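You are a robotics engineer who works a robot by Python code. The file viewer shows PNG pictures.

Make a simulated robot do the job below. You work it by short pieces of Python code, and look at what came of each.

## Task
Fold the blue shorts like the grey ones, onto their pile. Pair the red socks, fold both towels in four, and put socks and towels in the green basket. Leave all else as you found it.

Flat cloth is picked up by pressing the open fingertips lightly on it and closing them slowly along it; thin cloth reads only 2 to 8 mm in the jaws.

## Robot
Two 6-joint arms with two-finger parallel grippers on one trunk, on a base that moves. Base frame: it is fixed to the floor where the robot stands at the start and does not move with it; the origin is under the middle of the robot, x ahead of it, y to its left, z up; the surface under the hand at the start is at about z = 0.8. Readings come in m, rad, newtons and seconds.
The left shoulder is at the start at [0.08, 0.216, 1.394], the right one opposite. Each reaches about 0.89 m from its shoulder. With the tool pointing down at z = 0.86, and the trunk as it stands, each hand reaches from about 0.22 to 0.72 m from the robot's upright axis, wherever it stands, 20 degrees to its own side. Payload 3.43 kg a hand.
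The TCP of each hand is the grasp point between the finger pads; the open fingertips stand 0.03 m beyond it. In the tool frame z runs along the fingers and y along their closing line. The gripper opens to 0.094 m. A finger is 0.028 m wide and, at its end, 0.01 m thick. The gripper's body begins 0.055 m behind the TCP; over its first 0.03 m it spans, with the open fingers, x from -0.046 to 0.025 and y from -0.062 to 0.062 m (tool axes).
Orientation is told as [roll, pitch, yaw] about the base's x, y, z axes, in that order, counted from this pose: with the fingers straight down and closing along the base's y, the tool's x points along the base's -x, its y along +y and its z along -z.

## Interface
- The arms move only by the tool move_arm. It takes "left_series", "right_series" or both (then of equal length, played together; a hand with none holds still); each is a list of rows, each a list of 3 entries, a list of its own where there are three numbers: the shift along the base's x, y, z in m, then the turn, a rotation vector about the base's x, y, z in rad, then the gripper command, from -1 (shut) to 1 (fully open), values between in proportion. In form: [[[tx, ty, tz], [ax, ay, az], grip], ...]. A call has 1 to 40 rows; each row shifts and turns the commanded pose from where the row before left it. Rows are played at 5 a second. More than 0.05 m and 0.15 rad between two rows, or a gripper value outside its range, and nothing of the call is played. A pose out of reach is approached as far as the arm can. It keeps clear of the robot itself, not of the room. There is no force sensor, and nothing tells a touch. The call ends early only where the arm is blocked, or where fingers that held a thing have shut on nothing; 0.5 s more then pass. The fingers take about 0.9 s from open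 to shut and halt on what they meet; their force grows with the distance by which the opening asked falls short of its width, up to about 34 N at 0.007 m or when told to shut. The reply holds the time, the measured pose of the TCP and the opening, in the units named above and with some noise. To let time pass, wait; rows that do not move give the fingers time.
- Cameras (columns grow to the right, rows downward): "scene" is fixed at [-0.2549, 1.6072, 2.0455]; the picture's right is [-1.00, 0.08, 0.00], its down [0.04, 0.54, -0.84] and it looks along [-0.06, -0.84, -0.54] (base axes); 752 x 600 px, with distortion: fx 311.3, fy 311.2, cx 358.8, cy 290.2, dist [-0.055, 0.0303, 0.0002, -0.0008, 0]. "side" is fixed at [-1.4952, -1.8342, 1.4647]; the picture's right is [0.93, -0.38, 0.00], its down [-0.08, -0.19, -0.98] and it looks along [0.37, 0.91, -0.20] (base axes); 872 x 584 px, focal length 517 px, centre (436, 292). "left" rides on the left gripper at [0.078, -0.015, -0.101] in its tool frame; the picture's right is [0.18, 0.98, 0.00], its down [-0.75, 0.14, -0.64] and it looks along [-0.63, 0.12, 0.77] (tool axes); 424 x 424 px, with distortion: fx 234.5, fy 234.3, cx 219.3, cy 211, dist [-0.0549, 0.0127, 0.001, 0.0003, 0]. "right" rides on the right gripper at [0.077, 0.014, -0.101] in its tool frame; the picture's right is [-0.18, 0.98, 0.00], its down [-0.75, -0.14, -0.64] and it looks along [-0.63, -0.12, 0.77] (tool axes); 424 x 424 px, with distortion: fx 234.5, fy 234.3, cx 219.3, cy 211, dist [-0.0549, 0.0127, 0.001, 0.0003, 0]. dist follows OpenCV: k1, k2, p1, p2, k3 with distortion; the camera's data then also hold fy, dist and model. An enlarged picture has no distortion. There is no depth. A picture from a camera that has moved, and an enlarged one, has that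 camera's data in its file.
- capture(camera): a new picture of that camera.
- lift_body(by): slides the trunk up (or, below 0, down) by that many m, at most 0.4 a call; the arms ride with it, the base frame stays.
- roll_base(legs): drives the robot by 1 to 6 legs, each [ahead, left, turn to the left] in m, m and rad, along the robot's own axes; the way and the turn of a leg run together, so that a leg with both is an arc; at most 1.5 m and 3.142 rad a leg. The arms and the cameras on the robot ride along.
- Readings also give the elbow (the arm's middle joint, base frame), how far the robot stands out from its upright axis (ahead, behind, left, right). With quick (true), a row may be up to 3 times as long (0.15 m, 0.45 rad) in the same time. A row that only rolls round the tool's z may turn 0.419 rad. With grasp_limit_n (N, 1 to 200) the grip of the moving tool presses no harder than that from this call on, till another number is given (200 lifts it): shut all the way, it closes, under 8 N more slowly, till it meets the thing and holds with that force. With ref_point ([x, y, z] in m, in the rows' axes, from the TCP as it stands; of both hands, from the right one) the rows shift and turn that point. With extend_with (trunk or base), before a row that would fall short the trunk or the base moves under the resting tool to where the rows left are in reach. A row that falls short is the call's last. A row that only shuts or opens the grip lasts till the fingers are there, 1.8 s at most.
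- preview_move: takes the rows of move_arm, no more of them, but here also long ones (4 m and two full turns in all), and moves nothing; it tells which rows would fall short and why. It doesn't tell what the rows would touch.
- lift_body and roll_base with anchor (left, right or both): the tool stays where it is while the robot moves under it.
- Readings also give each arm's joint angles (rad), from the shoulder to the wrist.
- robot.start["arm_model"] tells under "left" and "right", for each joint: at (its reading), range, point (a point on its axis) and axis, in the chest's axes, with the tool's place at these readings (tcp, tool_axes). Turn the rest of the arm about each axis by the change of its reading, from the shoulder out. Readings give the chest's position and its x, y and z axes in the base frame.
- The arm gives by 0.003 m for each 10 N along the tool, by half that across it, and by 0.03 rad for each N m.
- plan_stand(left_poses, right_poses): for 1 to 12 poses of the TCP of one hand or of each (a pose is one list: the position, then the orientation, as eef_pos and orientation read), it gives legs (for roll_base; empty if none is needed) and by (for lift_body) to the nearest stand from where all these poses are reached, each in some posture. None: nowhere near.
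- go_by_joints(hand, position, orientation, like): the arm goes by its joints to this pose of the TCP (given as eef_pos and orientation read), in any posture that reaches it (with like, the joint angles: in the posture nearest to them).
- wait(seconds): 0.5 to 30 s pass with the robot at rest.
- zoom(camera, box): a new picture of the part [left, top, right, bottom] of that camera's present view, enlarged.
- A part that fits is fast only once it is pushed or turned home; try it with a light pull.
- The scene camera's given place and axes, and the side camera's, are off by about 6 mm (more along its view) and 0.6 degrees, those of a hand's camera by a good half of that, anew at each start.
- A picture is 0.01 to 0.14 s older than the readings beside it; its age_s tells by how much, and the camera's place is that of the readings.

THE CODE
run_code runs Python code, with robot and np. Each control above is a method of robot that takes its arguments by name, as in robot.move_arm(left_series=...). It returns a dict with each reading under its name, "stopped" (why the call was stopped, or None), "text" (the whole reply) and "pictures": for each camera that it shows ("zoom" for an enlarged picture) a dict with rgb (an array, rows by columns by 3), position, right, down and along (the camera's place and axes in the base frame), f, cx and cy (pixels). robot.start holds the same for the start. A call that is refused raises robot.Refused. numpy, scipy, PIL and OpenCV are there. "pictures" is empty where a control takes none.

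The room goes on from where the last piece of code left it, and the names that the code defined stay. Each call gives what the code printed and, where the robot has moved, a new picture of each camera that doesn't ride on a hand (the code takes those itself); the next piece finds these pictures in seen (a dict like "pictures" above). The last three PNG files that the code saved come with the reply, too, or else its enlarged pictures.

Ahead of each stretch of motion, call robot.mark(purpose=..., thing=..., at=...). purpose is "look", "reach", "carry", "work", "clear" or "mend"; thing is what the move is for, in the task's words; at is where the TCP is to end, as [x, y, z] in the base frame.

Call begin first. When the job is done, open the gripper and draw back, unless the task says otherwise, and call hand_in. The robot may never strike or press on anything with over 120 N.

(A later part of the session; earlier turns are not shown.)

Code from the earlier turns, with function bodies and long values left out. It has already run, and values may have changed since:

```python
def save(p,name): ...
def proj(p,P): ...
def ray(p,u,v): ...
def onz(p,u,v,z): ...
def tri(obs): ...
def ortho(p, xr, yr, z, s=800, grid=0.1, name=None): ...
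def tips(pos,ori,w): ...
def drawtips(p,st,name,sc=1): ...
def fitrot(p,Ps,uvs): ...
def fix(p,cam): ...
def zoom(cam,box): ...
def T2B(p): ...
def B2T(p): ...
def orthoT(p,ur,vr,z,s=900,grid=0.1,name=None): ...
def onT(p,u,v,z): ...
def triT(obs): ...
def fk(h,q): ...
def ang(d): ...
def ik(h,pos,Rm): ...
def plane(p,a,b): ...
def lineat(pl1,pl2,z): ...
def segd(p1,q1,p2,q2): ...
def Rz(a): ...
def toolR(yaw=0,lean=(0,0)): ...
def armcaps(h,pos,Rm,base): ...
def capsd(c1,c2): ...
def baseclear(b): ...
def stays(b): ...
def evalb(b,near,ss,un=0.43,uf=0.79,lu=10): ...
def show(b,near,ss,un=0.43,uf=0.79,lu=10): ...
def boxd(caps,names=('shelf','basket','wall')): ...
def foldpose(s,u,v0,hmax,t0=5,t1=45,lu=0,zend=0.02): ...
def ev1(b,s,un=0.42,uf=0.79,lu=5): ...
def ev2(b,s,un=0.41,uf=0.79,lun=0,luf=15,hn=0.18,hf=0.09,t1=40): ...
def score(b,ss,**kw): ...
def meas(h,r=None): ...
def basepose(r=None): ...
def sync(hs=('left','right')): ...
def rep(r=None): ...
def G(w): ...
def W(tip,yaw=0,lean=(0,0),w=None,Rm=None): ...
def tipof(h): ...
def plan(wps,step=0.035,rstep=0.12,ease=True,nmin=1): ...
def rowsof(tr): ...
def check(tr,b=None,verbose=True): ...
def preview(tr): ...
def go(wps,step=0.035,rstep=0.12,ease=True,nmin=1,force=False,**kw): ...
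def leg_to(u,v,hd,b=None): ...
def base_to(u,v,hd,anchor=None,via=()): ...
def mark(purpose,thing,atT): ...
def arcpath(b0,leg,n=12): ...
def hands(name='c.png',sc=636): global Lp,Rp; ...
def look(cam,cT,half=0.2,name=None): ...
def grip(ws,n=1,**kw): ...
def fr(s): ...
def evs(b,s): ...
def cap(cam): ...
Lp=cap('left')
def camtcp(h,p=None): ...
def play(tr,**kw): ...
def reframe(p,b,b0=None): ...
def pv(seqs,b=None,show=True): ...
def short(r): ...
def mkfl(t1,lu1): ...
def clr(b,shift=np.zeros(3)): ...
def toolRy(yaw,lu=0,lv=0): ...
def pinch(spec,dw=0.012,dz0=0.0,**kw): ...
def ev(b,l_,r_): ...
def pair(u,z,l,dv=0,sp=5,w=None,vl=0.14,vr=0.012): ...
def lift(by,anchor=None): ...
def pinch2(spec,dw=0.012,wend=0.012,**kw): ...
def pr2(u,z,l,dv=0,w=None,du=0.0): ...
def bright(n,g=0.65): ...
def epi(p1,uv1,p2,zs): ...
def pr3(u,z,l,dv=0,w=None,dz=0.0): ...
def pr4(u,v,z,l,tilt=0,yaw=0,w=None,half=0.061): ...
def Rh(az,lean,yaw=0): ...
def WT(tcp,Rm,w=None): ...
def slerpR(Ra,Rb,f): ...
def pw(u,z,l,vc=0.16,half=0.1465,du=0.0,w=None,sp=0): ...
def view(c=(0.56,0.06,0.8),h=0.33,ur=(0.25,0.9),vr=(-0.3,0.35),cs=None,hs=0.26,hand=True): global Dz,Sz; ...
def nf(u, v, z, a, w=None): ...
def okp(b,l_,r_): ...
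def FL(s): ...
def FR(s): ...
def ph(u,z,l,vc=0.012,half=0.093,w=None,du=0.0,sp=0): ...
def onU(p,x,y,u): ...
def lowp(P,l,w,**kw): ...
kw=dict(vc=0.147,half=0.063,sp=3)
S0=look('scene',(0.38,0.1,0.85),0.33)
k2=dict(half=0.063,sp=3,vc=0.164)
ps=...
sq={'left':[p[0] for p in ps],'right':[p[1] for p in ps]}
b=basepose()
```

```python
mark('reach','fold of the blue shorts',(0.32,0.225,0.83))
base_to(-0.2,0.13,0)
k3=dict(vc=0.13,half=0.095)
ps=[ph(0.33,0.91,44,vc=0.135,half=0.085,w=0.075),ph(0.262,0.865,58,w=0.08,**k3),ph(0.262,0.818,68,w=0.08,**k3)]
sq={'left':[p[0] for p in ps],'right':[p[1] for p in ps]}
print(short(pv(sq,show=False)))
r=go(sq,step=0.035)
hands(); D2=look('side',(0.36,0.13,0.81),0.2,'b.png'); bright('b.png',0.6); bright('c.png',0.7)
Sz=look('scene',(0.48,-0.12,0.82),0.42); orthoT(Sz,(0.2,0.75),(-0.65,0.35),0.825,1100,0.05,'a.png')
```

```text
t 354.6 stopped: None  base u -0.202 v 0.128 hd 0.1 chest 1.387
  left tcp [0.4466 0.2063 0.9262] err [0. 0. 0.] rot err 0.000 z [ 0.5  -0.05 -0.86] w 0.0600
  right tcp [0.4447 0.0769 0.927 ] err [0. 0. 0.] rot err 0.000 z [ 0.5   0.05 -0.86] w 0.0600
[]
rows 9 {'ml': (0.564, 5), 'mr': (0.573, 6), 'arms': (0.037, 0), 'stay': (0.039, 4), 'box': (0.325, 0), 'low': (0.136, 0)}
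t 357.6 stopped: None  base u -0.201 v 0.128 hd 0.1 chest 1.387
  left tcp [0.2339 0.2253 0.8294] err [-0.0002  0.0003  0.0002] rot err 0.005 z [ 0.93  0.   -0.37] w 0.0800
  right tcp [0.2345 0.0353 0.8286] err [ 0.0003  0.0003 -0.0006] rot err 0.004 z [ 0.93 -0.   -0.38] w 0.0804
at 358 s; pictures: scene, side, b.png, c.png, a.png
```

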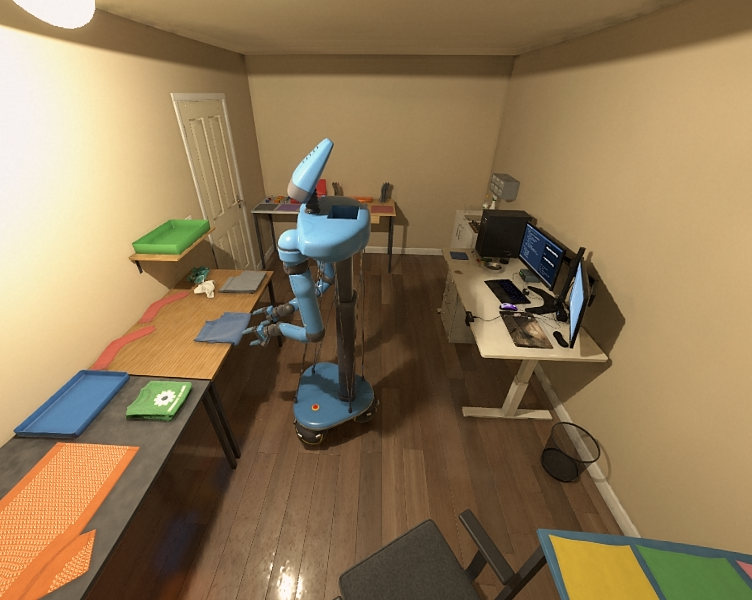

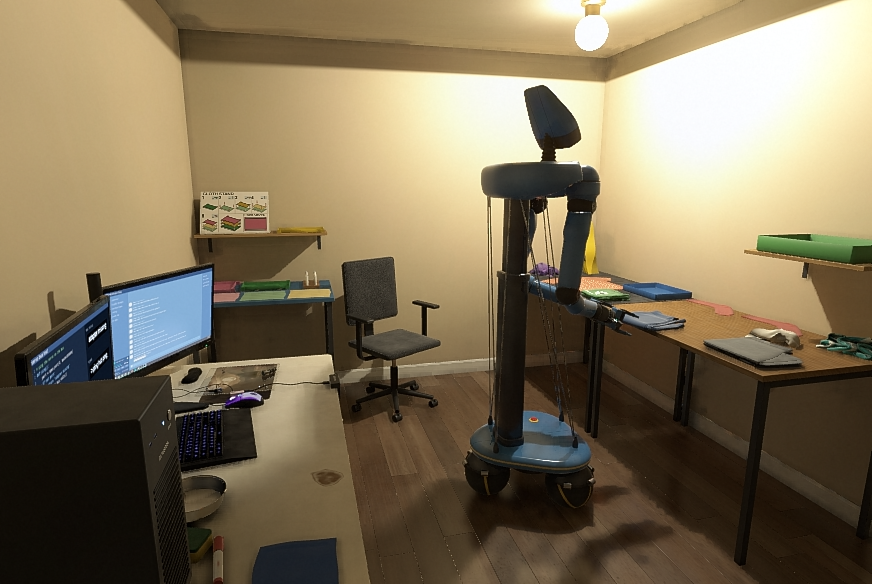

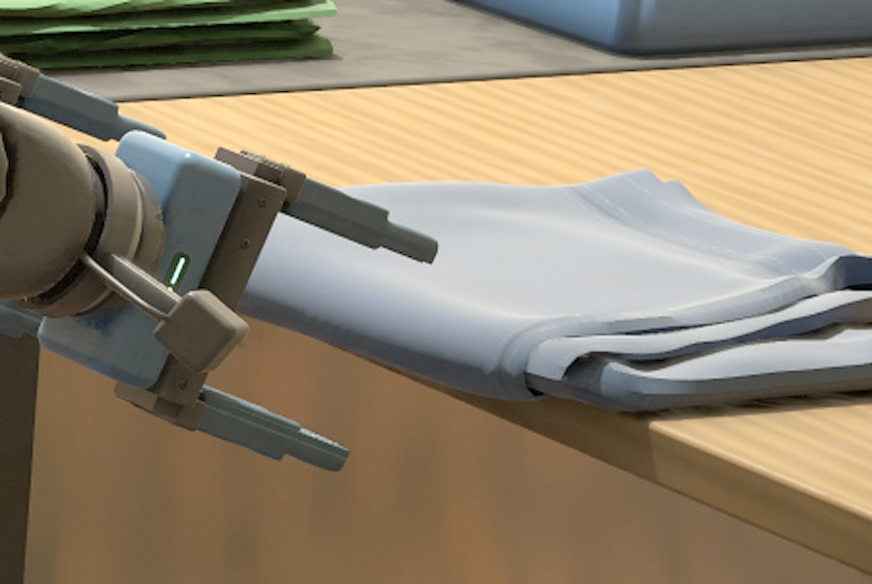

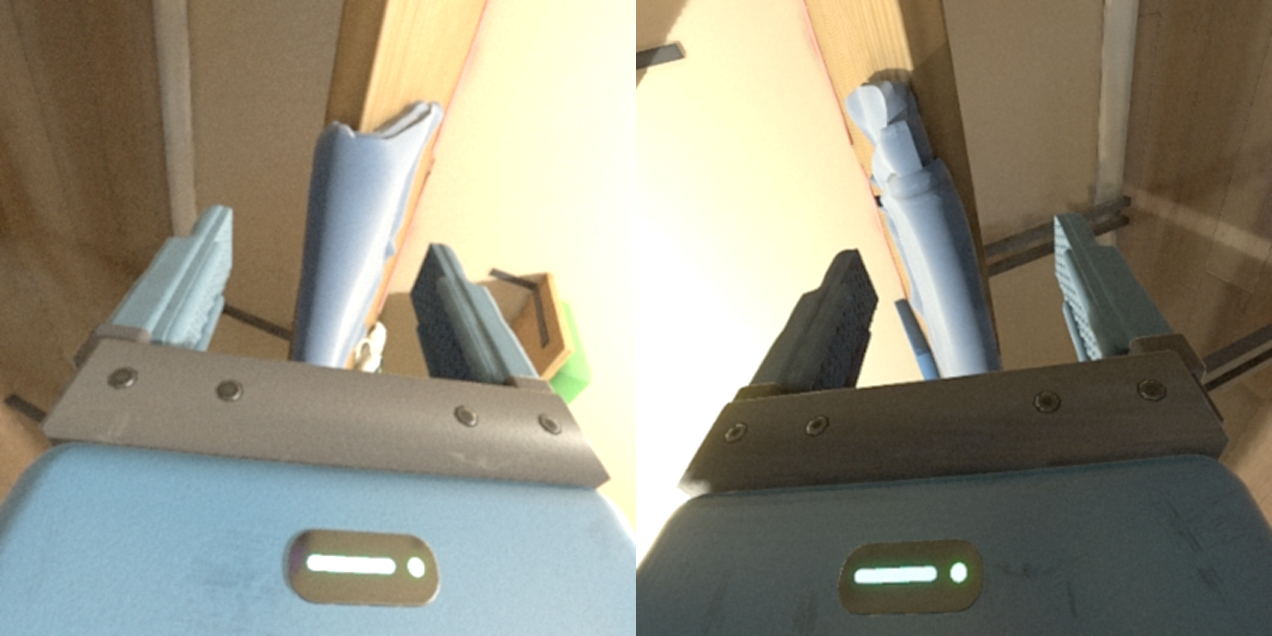

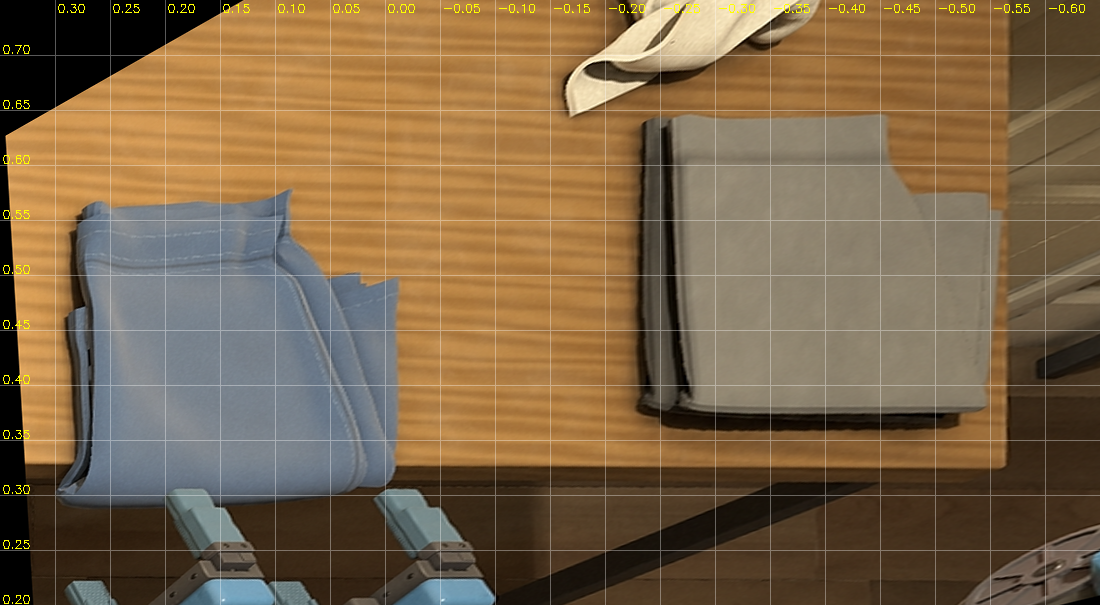

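```python
k3=dict(vc=0.1375,half=0.0875)
ps=[lowp((0.29,0.773),68,0.08,**k3),lowp((0.329,0.775),68,0.076,**k3),lowp((0.333,0.797),68,0.056,**k3),lowp((0.337,0.811),68,0.038,**k3)]
sq={'left':[p[0] for p in ps],'right':[p[1] for p in ps]}
print(short(pv(sq,show=False)))
r=go(sq,step=[0.028,0.02,0.014,0.012])
r=grip({'left':0.0,'right':0.0},n=1)
hands(); D2=look('side',(0.36,0.13,0.81),0.2,'b.png'); bright('b.png',0.6);S2=look('scene',(0.4,0.13,0.81),0.22,'a.png'); bright('c.png',0.7)
```

```text
[]
rows 7 {'ml': (0.804, 0), 'mr': (0.807, 0), 'arms': (0.075, 7), 'stay': (0.041, 5), 'box': (0.513, 7), 'low': (0.077, 4)}
t 359.6 stopped: None  base u -0.201 v 0.128 hd 0.1 chest 1.387
  left tcp [0.3159 0.2251 0.8395] err [-0.0004  0.0001 -0.0004] rot err 0.005 z [ 0.93  0.   -0.37] w 0.0380
  right tcp [0.3165 0.0501 0.8398] err [ 0.0001  0.0001 -0.0001] rot err 0.002 z [ 0.93  0.   -0.37] w 0.0384
t 361.5 stopped: None  base u -0.201 v 0.128 hd 0.1 chest 1.387
  left tcp [0.3161 0.2251 0.8398] err [-0.0002  0.0001 -0.0001] rot err 0.006 z [ 0.93 -0.   -0.38] w 0.0164
  right tcp [0.3165 0.0503 0.8396] err [ 0.0002  0.0003 -0.0003] rot err 0.003 z [ 0.93  0.   -0.38] w 0.0088
at 361 s; pictures: scene, side, b.png, a.png, c.png
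```

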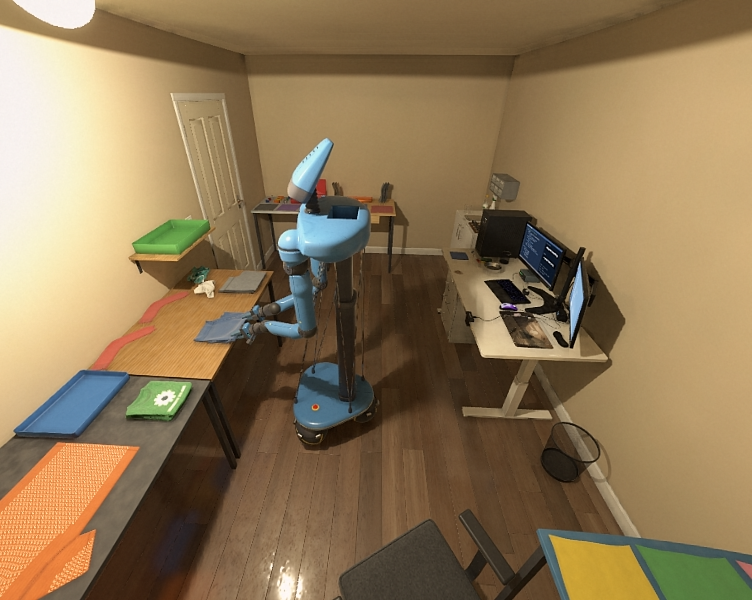

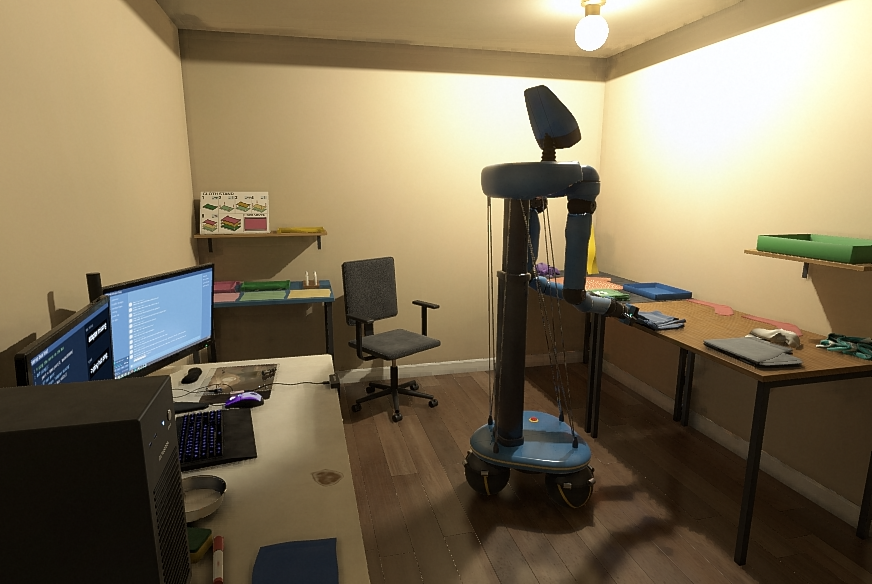

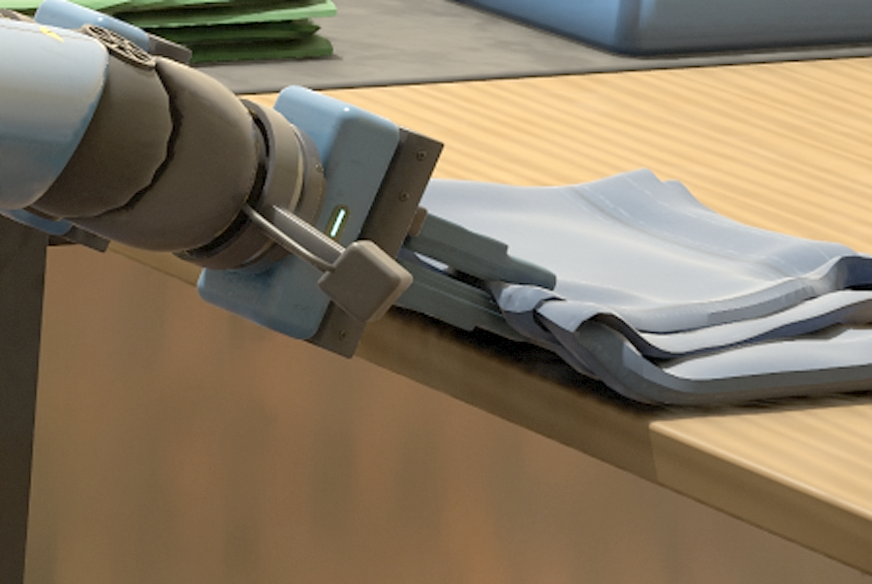

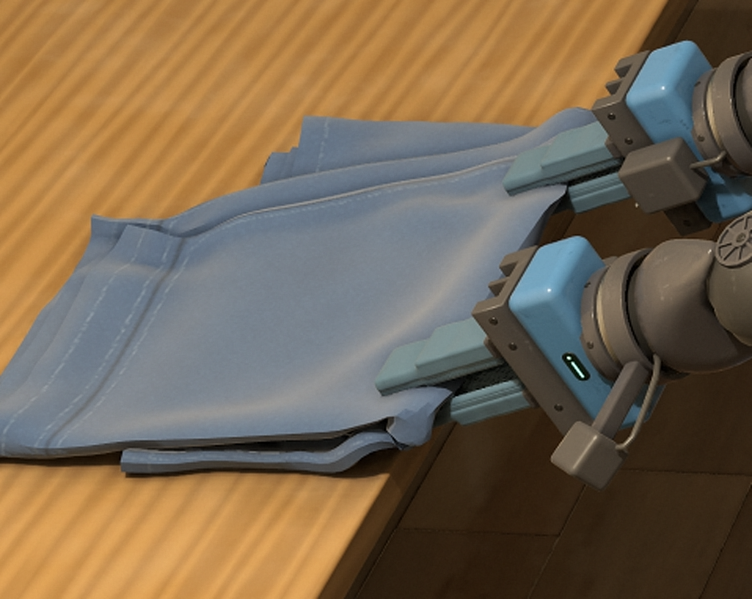

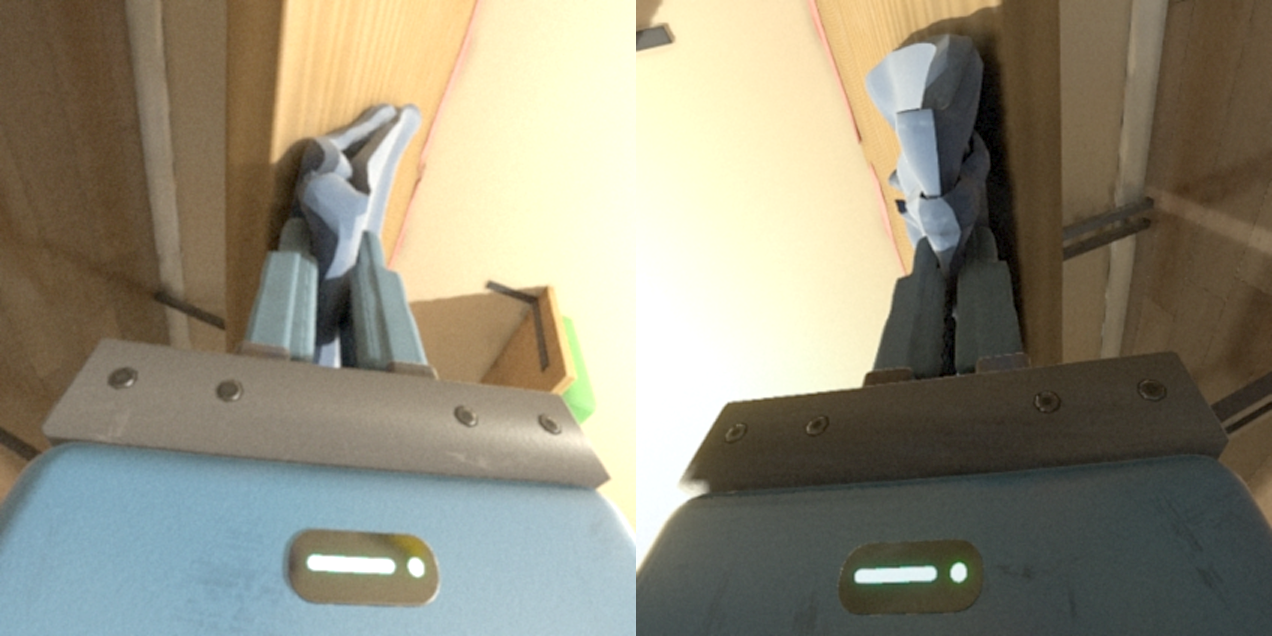

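```python
b=basepose()
for args in [(0.375,0.90,58),(0.43,0.99,36)]:
    l_,r_=ph(*args,**k3); print(args,ev(b,l_,r_),short(pv({'left':[l_],'right':[r_]},show=False)))
k4=dict(vc=-0.4025,half=0.0875)
bp=(-0.11,-0.39,0,1.497)
for args in [(0.53,1.10,36),(0.61,1.10,32),(0.60,1.06,30),(0.55,0.99,35),(0.48,0.92,50),(0.424,0.86,66),(0.36,0.872,66),(0.34,0.89,60)]:
    l_,r_=ph(*args,**k4); print(args,ev(bp,l_,r_),short(pv({'left':[l_],'right':[r_]},b=bp,show=False)))
```

```text
(0.375, 0.9, 58) [0.773 0.791 0.075 0.14  0.038 0.508 0.446 0.11 ] []
(0.43, 0.99, 36) [0.509 0.509 0.075 0.159 0.083 0.409 0.331 0.216] []
(0.53, 1.1, 36) [0.521 0.52  0.075 0.168 0.083 0.203 0.203 0.325] []
(0.61, 1.1, 32) [0.585 0.578 0.075 0.2   0.084 0.12  0.12  0.332] []
(0.6, 1.06, 30) [0.642 0.635 0.075 0.199 0.084 0.122 0.122 0.295] []
(0.55, 0.99, 35) [0.845 0.845 0.075 0.169 0.083 0.188 0.188 0.217] []
(0.48, 0.92, 50) [1.016 1.063 0.075 0.137 0.05  0.307 0.307 0.12 ] []
(0.424, 0.86, 66) [0.604 0.647 0.075 0.122 0.041 0.415 0.415 0.038] []
(0.36, 0.872, 66) [0.871 0.883 0.075 0.097 0.046 0.46  0.46  0.09 ] []
(0.34, 0.89, 60) [0.849 0.81  0.075 0.099 0.046 0.466 0.466 0.123] []
at 361 s; pictures: scene, side
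```

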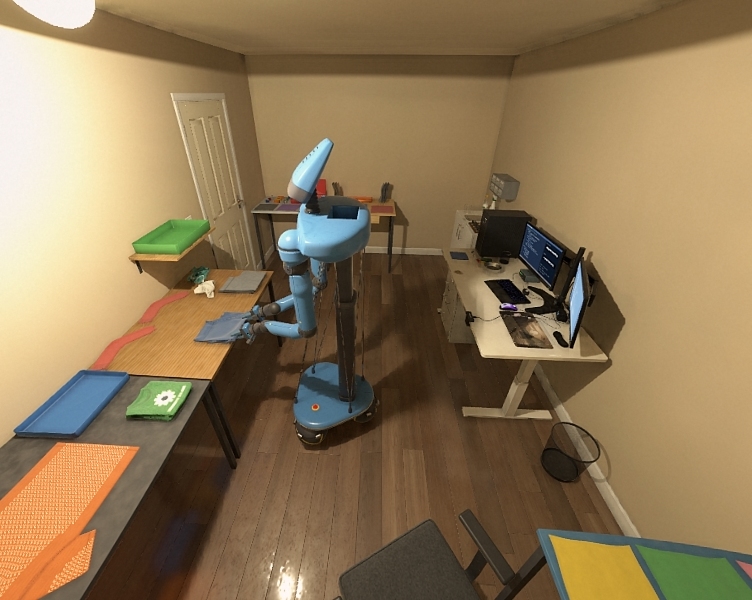

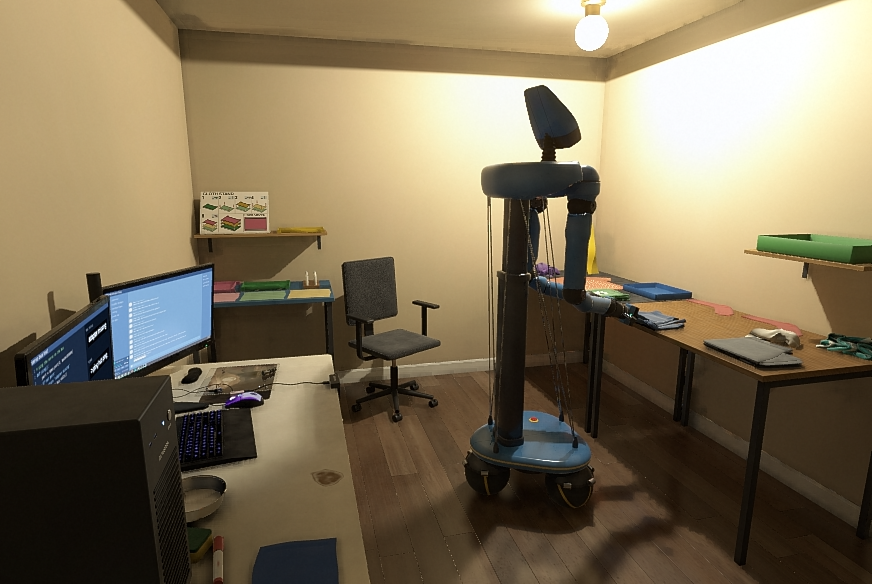

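```python
mark('carry','blue shorts onto the grey pile',(0.397,-0.315,0.872))
ps=[ph(0.375,0.90,58,**k3),ph(0.46,0.995,38,**k3)]
sq={'left':[p[0] for p in ps],'right':[p[1] for p in ps]}
r=go(sq,step=0.033)
lift(0.112)
b=basepose(); base_to(-0.10,b[1]-0.538,0)
print(tipof('left'),tipof('right'))
hands(); D2=look('side',(0.52,-0.41,0.95),0.3,'b.png'); bright('b.png',0.6);S2=look('scene',(0.52,-0.41,0.93),0.28,'a.png'); bright('c.png',0.7)
```

```text
rows 8 {'ml': (0.574, 8), 'mr': (0.574, 8), 'arms': (0.075, 8), 'stay': (0.038, 3), 'box': (0.307, 8), 'low': (0.082, 0)}
t 363.6 stopped: None  base u -0.201 v 0.128 hd 0.1 chest 1.387
  left tcp [0.4414 0.2252 1.0196] err [-0.0002  0.0002  0.001 ] rot err 0.003 z [ 0.62 -0.   -0.79] w 0.0112
  right tcp [0.4411 0.0503 1.0195] err [-0.0004  0.0003  0.0009] rot err 0.005 z [ 0.61  0.   -0.79] w 0.0084
t 365.8 stopped: None  base u -0.201 v 0.128 hd 0.1 chest 1.499
  left tcp [0.4413 0.2253 1.1297] err [0. 0. 0.] rot err 0.000 z [ 0.61 -0.   -0.79] w 0.0112
  right tcp [0.4423 0.0502 1.1299] err [0. 0. 0.] rot err 0.000 z [ 0.62  0.   -0.79] w 0.0084
t 369.6 stopped: None  base u -0.100 v -0.417 hd -0.6 chest 1.499
  left tcp [ 0.54   -0.3257  1.1309] err [0. 0. 0.] rot err 0.000 z [ 0.61 -0.01 -0.79] w 0.0112
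  right tcp [ 0.539  -0.5006  1.1307] err [0. 0. 0.] rot err 0.000 z [ 0.62 -0.01 -0.79] w 0.0084
[ 0.5584 -0.326   1.1072] [ 0.5575 -0.5007  1.1071]
at 371 s; pictures: scene, side, b.png, a.png, c.png
```

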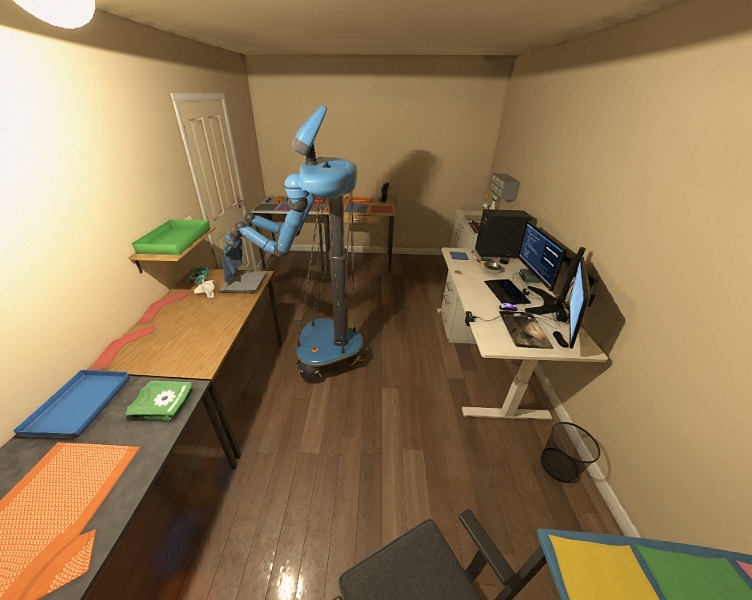

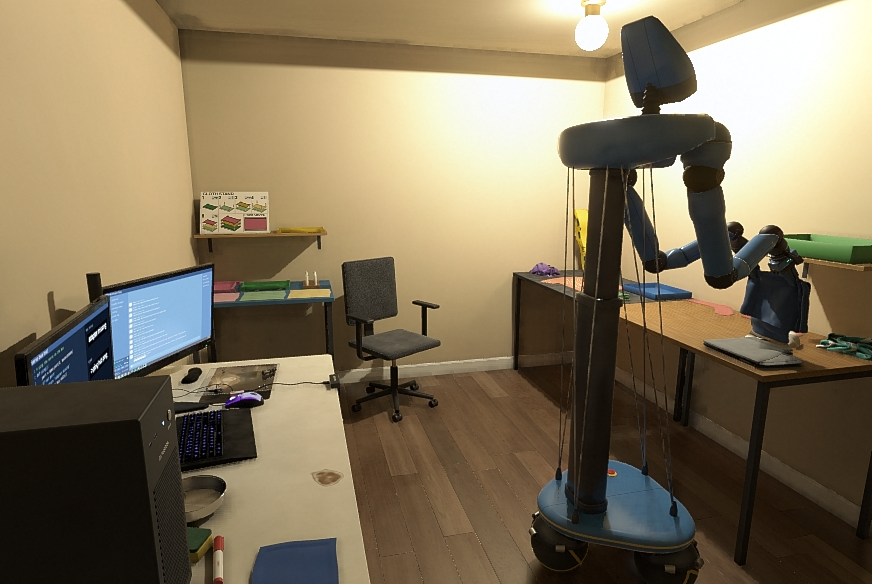

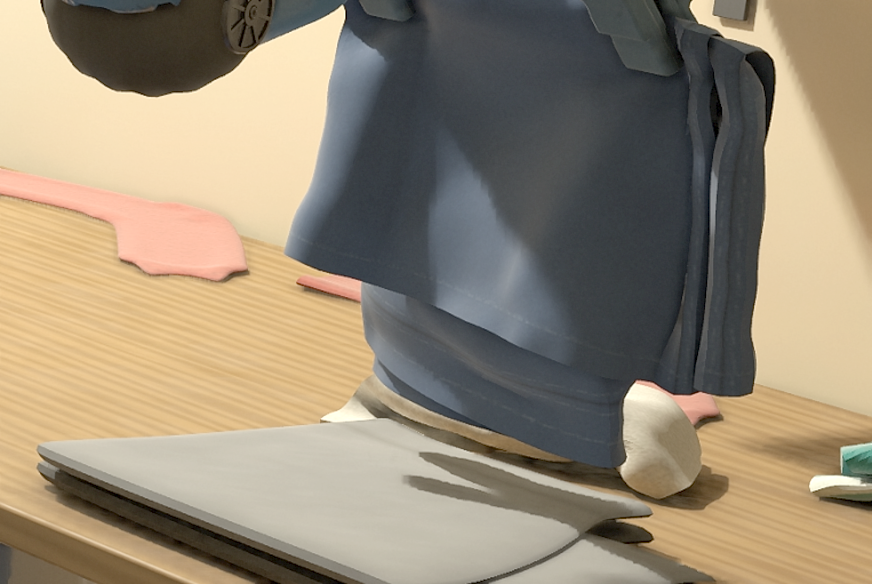

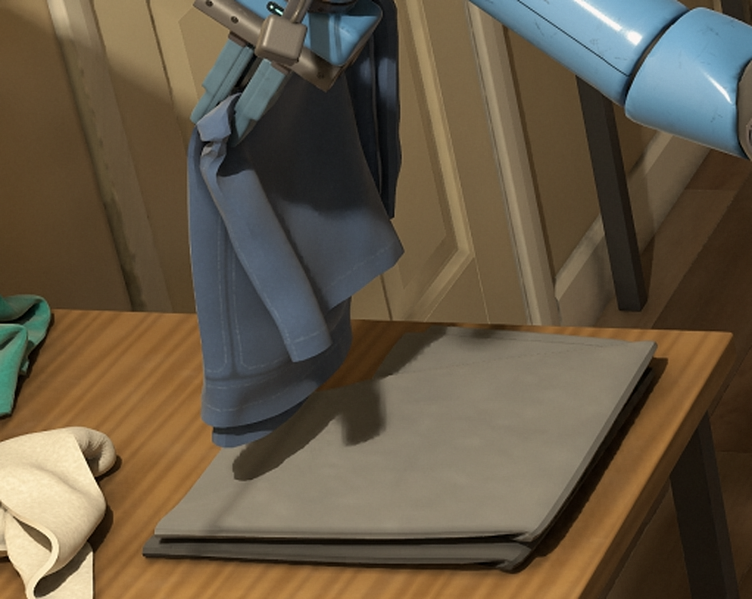

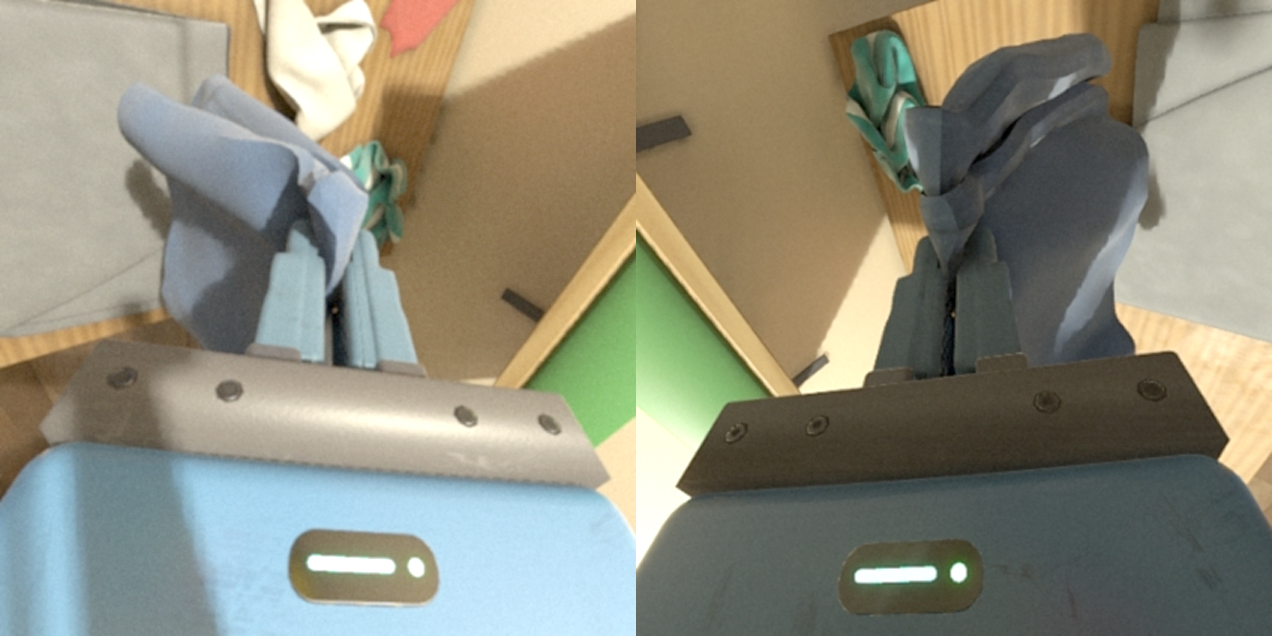

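```python
k=424/636
print('hem inner',triT([(S2,330,347),(Lp,122*k,105*k)]),triT([(S2,330,347),(D2,287,255)]))
print('waist inner',triT([(S2,215,443),(Lp,215*k,76*k)]))
print('hem apex',triT([(S2,403,253),(Lp,165*k,305*k)]),triT([(S2,403,253),(D2,545,360)]))
print('hem outer',triT([(D2,752,395),(Rp,(1105-636)*k,45*k)]),triT([(D2,690,392),(Rp,(1105-636)*k,90*k)]))
print('waist outer',triT([(D2,620,465),(Rp,(1135-636)*k,330*k)]),triT([(D2,620,465),(S2,350,345)]))
for args in [(0.66,1.10,40),(0.69,1.09,42),(0.70,1.08,45)]:
    l_,r_=ph(*args,**k4); print(args,ev(basepose(),l_,r_))
```

```text
hem inner (array([ 0.5182, -0.309 ,  0.9485]), array([0.0064, 0.0064])) (array([ 0.512 , -0.3107,  0.9488]), array([0.0003, 0.0003]))
waist inner (array([ 0.6092, -0.2995,  0.8761]), array([0.0047, 0.0047]))
hem apex (array([ 0.5358, -0.4862,  0.9248]), array([0.0037, 0.0037])) (array([ 0.5279, -0.4794,  0.9287]), array([0.0018, 0.0018]))
hem outer (array([ 0.569 , -0.5619,  0.9268]), array([0.0053, 0.0053])) (array([ 0.5674, -0.5324,  0.9206]), array([0.0015, 0.0015]))
waist outer (array([ 0.551 , -0.421 ,  0.9118]), array([0.0872, 0.0872])) (array([ 0.5866, -0.4797,  0.8567]), array([0.0053, 0.0053]))
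(0.66, 1.1, 40) [0.795 0.729 0.075 0.204 0.084 0.08  0.08  0.319]
(0.69, 1.09, 42) [0.597 0.513 0.075 0.206 0.084 0.058 0.058 0.305]
(0.7, 1.08, 45) [0.531 0.447 0.075 0.206 0.084 0.052 0.052 0.289]
at 371 s; pictures: none, as the robot has not moved
```

```python
k4=dict(vc=-0.399,half=0.0875)
ps=[ph(0.62,1.115,38,vc=-0.405,half=0.0875),ph(0.658,1.10,38,**k4),ph(0.652,1.065,38,**k4),ph(0.635,1.028,38,**k4),ph(0.612,1.006,40,**k4),ph(0.57,1.002,44,**k4),ph(0.53,0.992,48,**k4)]
sq={'left':[p[0] for p in ps],'right':[p[1] for p in ps]}
print(short(pv(sq,show=False)))
r=go(sq,step=[0.03,0.02,0.018,0.018,0.018,0.02,0.02])
hands(); D2=look('side',(0.55,-0.41,0.9),0.26,'b.png'); bright('b.png',0.6);S2=look('scene',(0.55,-0.41,0.9),0.26,'a.png'); bright('c.png',0.7)
```

```text
[]
rows 16 {'ml': (0.566, 0), 'mr': (0.57, 0), 'arms': (0.075, 0), 'stay': (0.074, 16), 'box': (0.083, 5), 'low': (0.196, 16)}
t 375.0 stopped: None  base u -0.100 v -0.418 hd -0.6 chest 1.499
  left tcp [ 0.5078 -0.3142  1.0122] err [ 0.0001 -0.0027  0.0001] rot err 0.005 z [ 0.74  0.   -0.67] w 0.0108
  right tcp [ 0.508  -0.4884  1.0118] err [ 0.0003 -0.0019 -0.0003] rot err 0.003 z [ 0.74  0.   -0.67] w 0.0084
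at 375 s; pictures: scene, side, b.png, a.png, c.png
```

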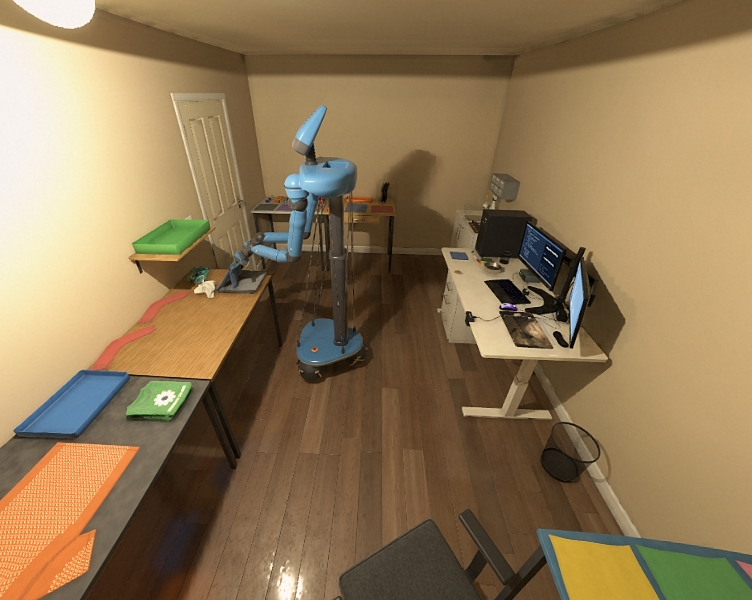

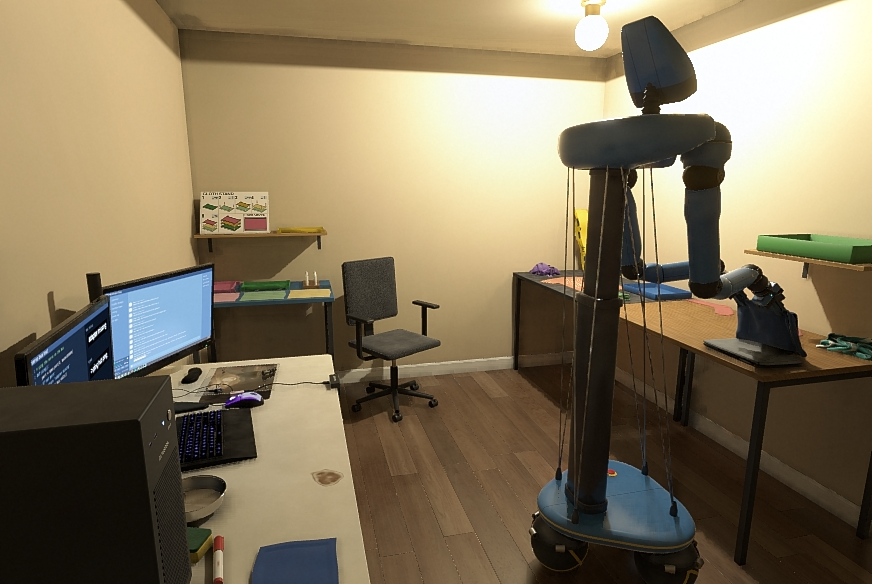

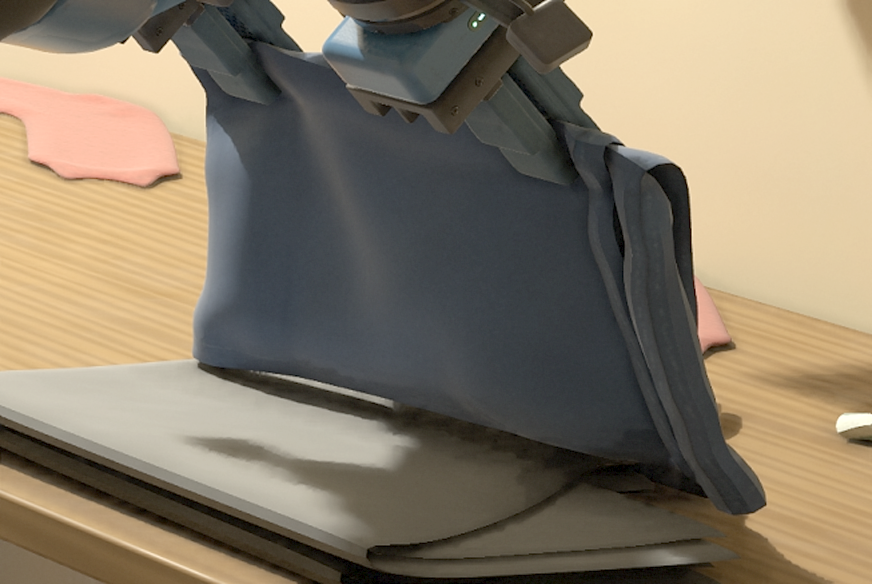

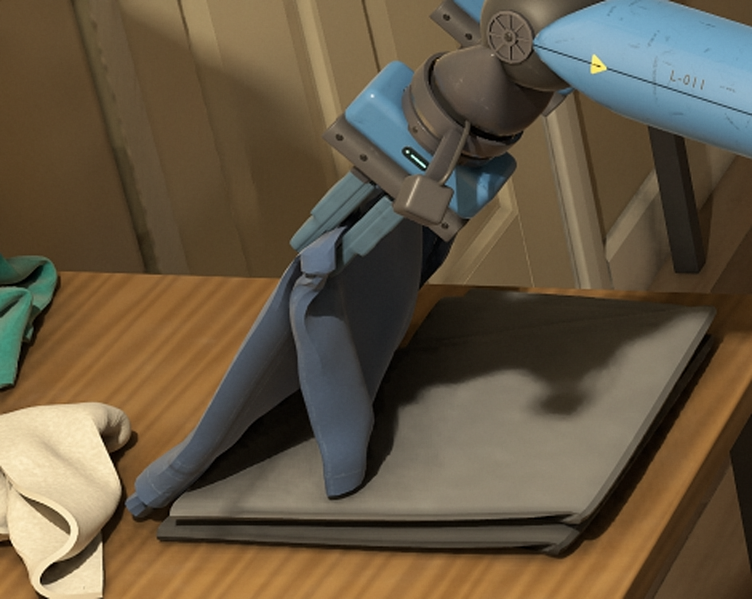

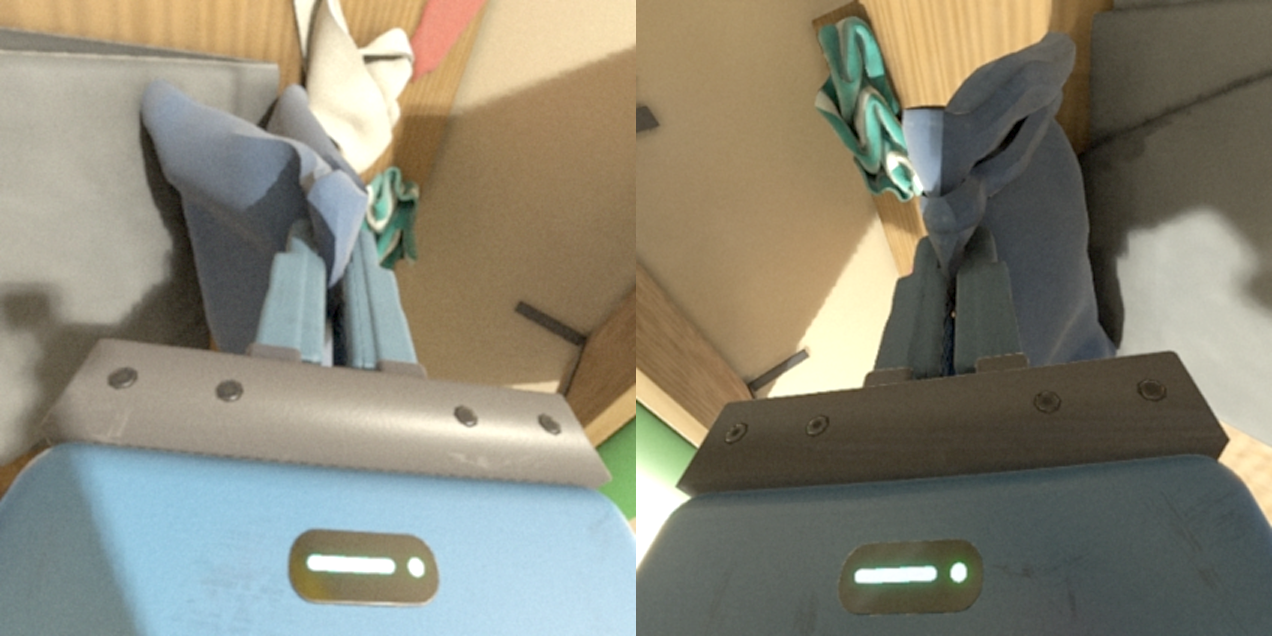

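```python
print(onT(S2,335,497,0.833),onT(S2,135,515,0.825))
ps=[ph(0.49,0.977,53,**k4),ph(0.455,0.948,58,**k4),ph(0.43,0.912,62,**k4)]
sq={'left':[p[0] for p in ps],'right':[p[1] for p in ps]}
print(short(pv(sq,show=False)))
r=go(sq,step=0.02)
hands(); D2=look('side',(0.52,-0.41,0.87),0.26,'b.png'); bright('b.png',0.6);S2=look('scene',(0.52,-0.41,0.87),0.24,'a.png'); bright('c.png',0.7)
```

```text
[ 0.5394 -0.2754  0.833 ] [ 0.6639 -0.259   0.825 ]
[]
rows 8 {'ml': (0.881, 3), 'mr': (0.937, 3), 'arms': (0.075, 0), 'stay': (0.041, 5), 'box': (0.234, 0), 'low': (0.092, 8)}
t 377.3 stopped: None  base u -0.100 v -0.418 hd -0.6 chest 1.499
  left tcp [ 0.4038 -0.3137  0.9256] err [ 0.0003 -0.0022 -0.0005] rot err 0.004 z [ 0.88  0.   -0.47] w 0.0108
  right tcp [ 0.4037 -0.4876  0.9256] err [ 0.0002 -0.0011 -0.0005] rot err 0.009 z [ 0.88  0.01 -0.47] w 0.0084
at 377 s; pictures: scene, side, b.png, a.png, c.png
```

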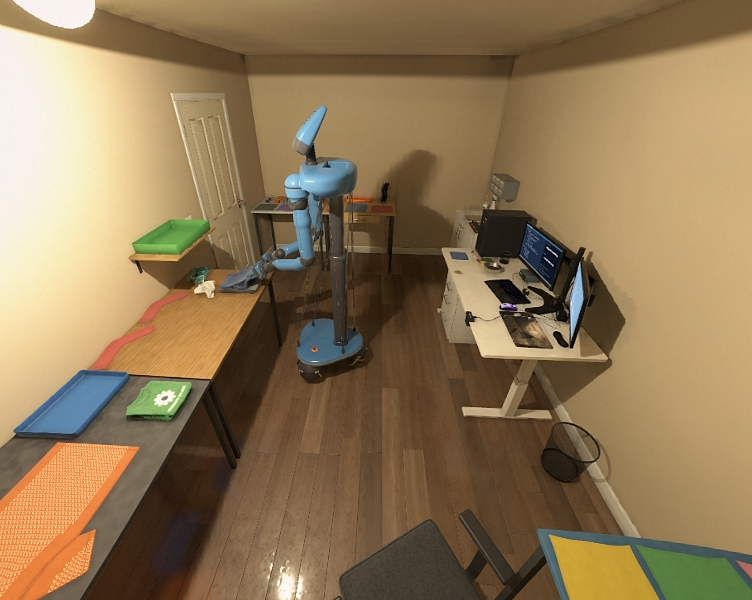

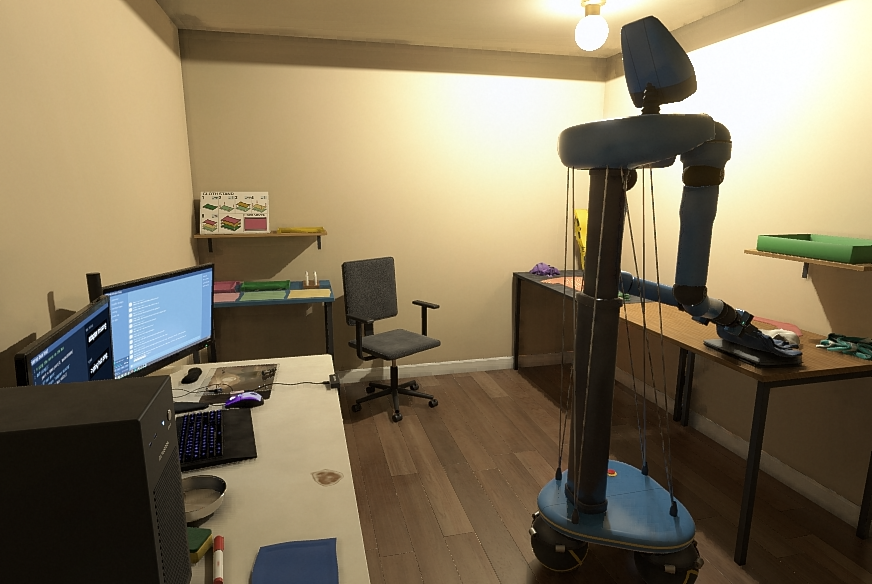

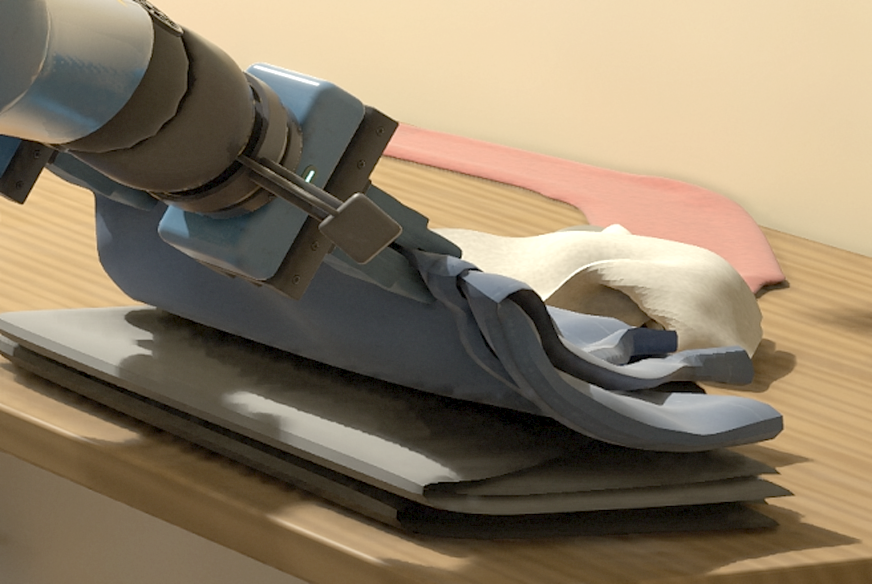

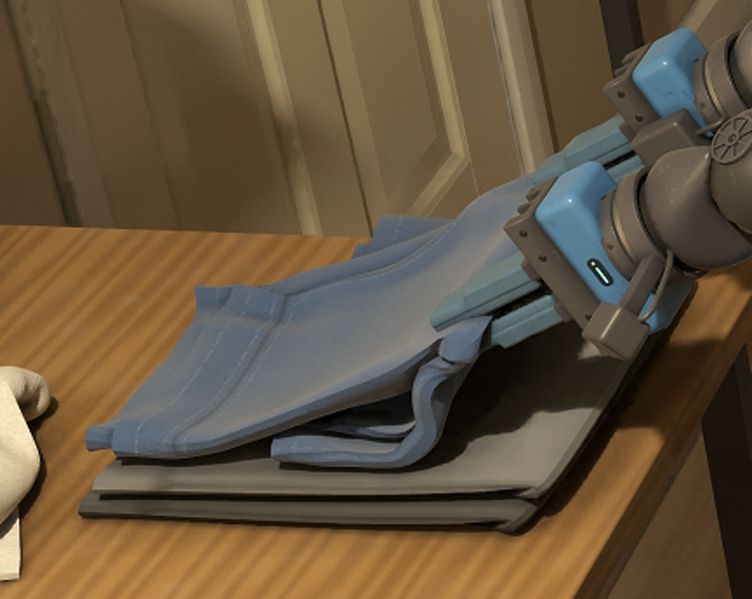

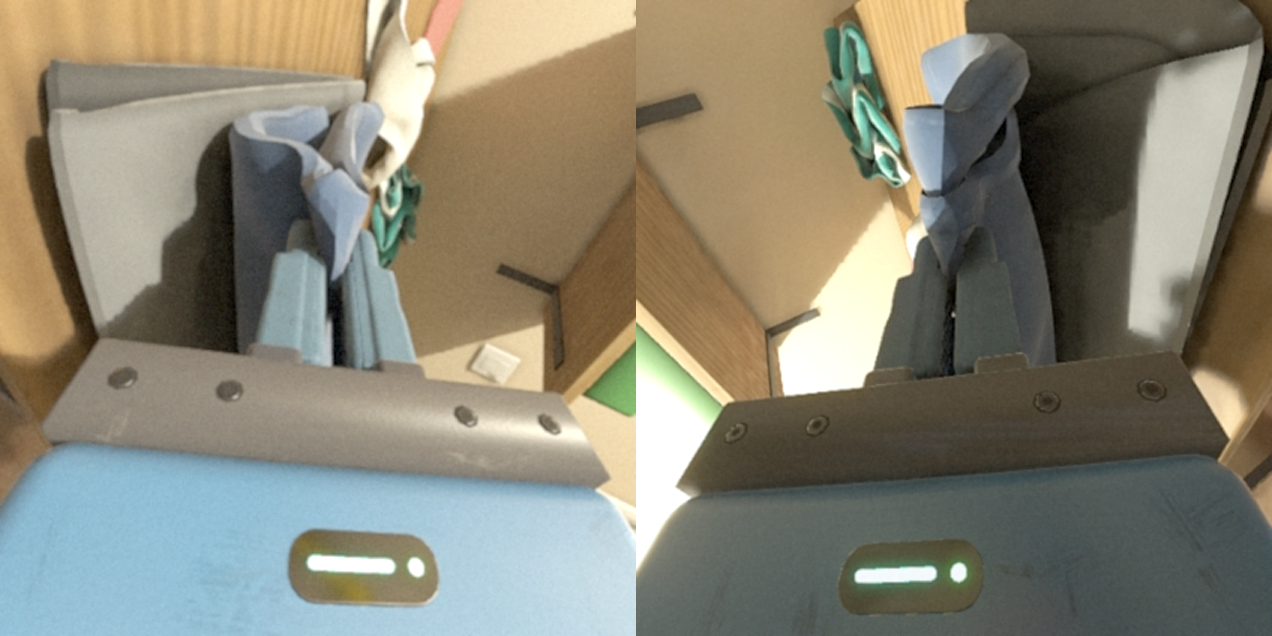

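```python
k5=dict(vc=-0.394,half=0.0875)
ps=[ph(0.409,0.888,66,du=0.005,**k5),ph(0.396,0.863,70,du=0.008,**k5)]
sq={'left':[p[0] for p in ps],'right':[p[1] for p in ps]}
print(short(pv(sq,show=False)))
r=go(sq,step=0.016)
hands(); D2=look('side',(0.5,-0.41,0.85),0.24,'b.png'); bright('b.png',0.6);S2=look('scene',(0.5,-0.41,0.85),0.22,'a.png'); bright('c.png',0.7)
```

```text
[]
rows 6 {'ml': (0.695, 6), 'mr': (0.579, 6), 'arms': (0.075, 0), 'stay': (0.041, 6), 'box': (0.38, 0), 'low': (0.046, 6)}
t 379.0 stopped: None  base u -0.100 v -0.418 hd -0.6 chest 1.499
  left tcp [ 0.3677 -0.3095  0.8729] err [-0.0001 -0.003  -0.0004] rot err 0.002 z [ 0.94  0.   -0.34] w 0.0104
  right tcp [ 0.3763 -0.4828  0.8733] err [ 0.0005 -0.0013  0.    ] rot err 0.003 z [ 0.94 -0.   -0.34] w 0.0080
at 379 s; pictures: scene, side, b.png, a.png, c.png
```

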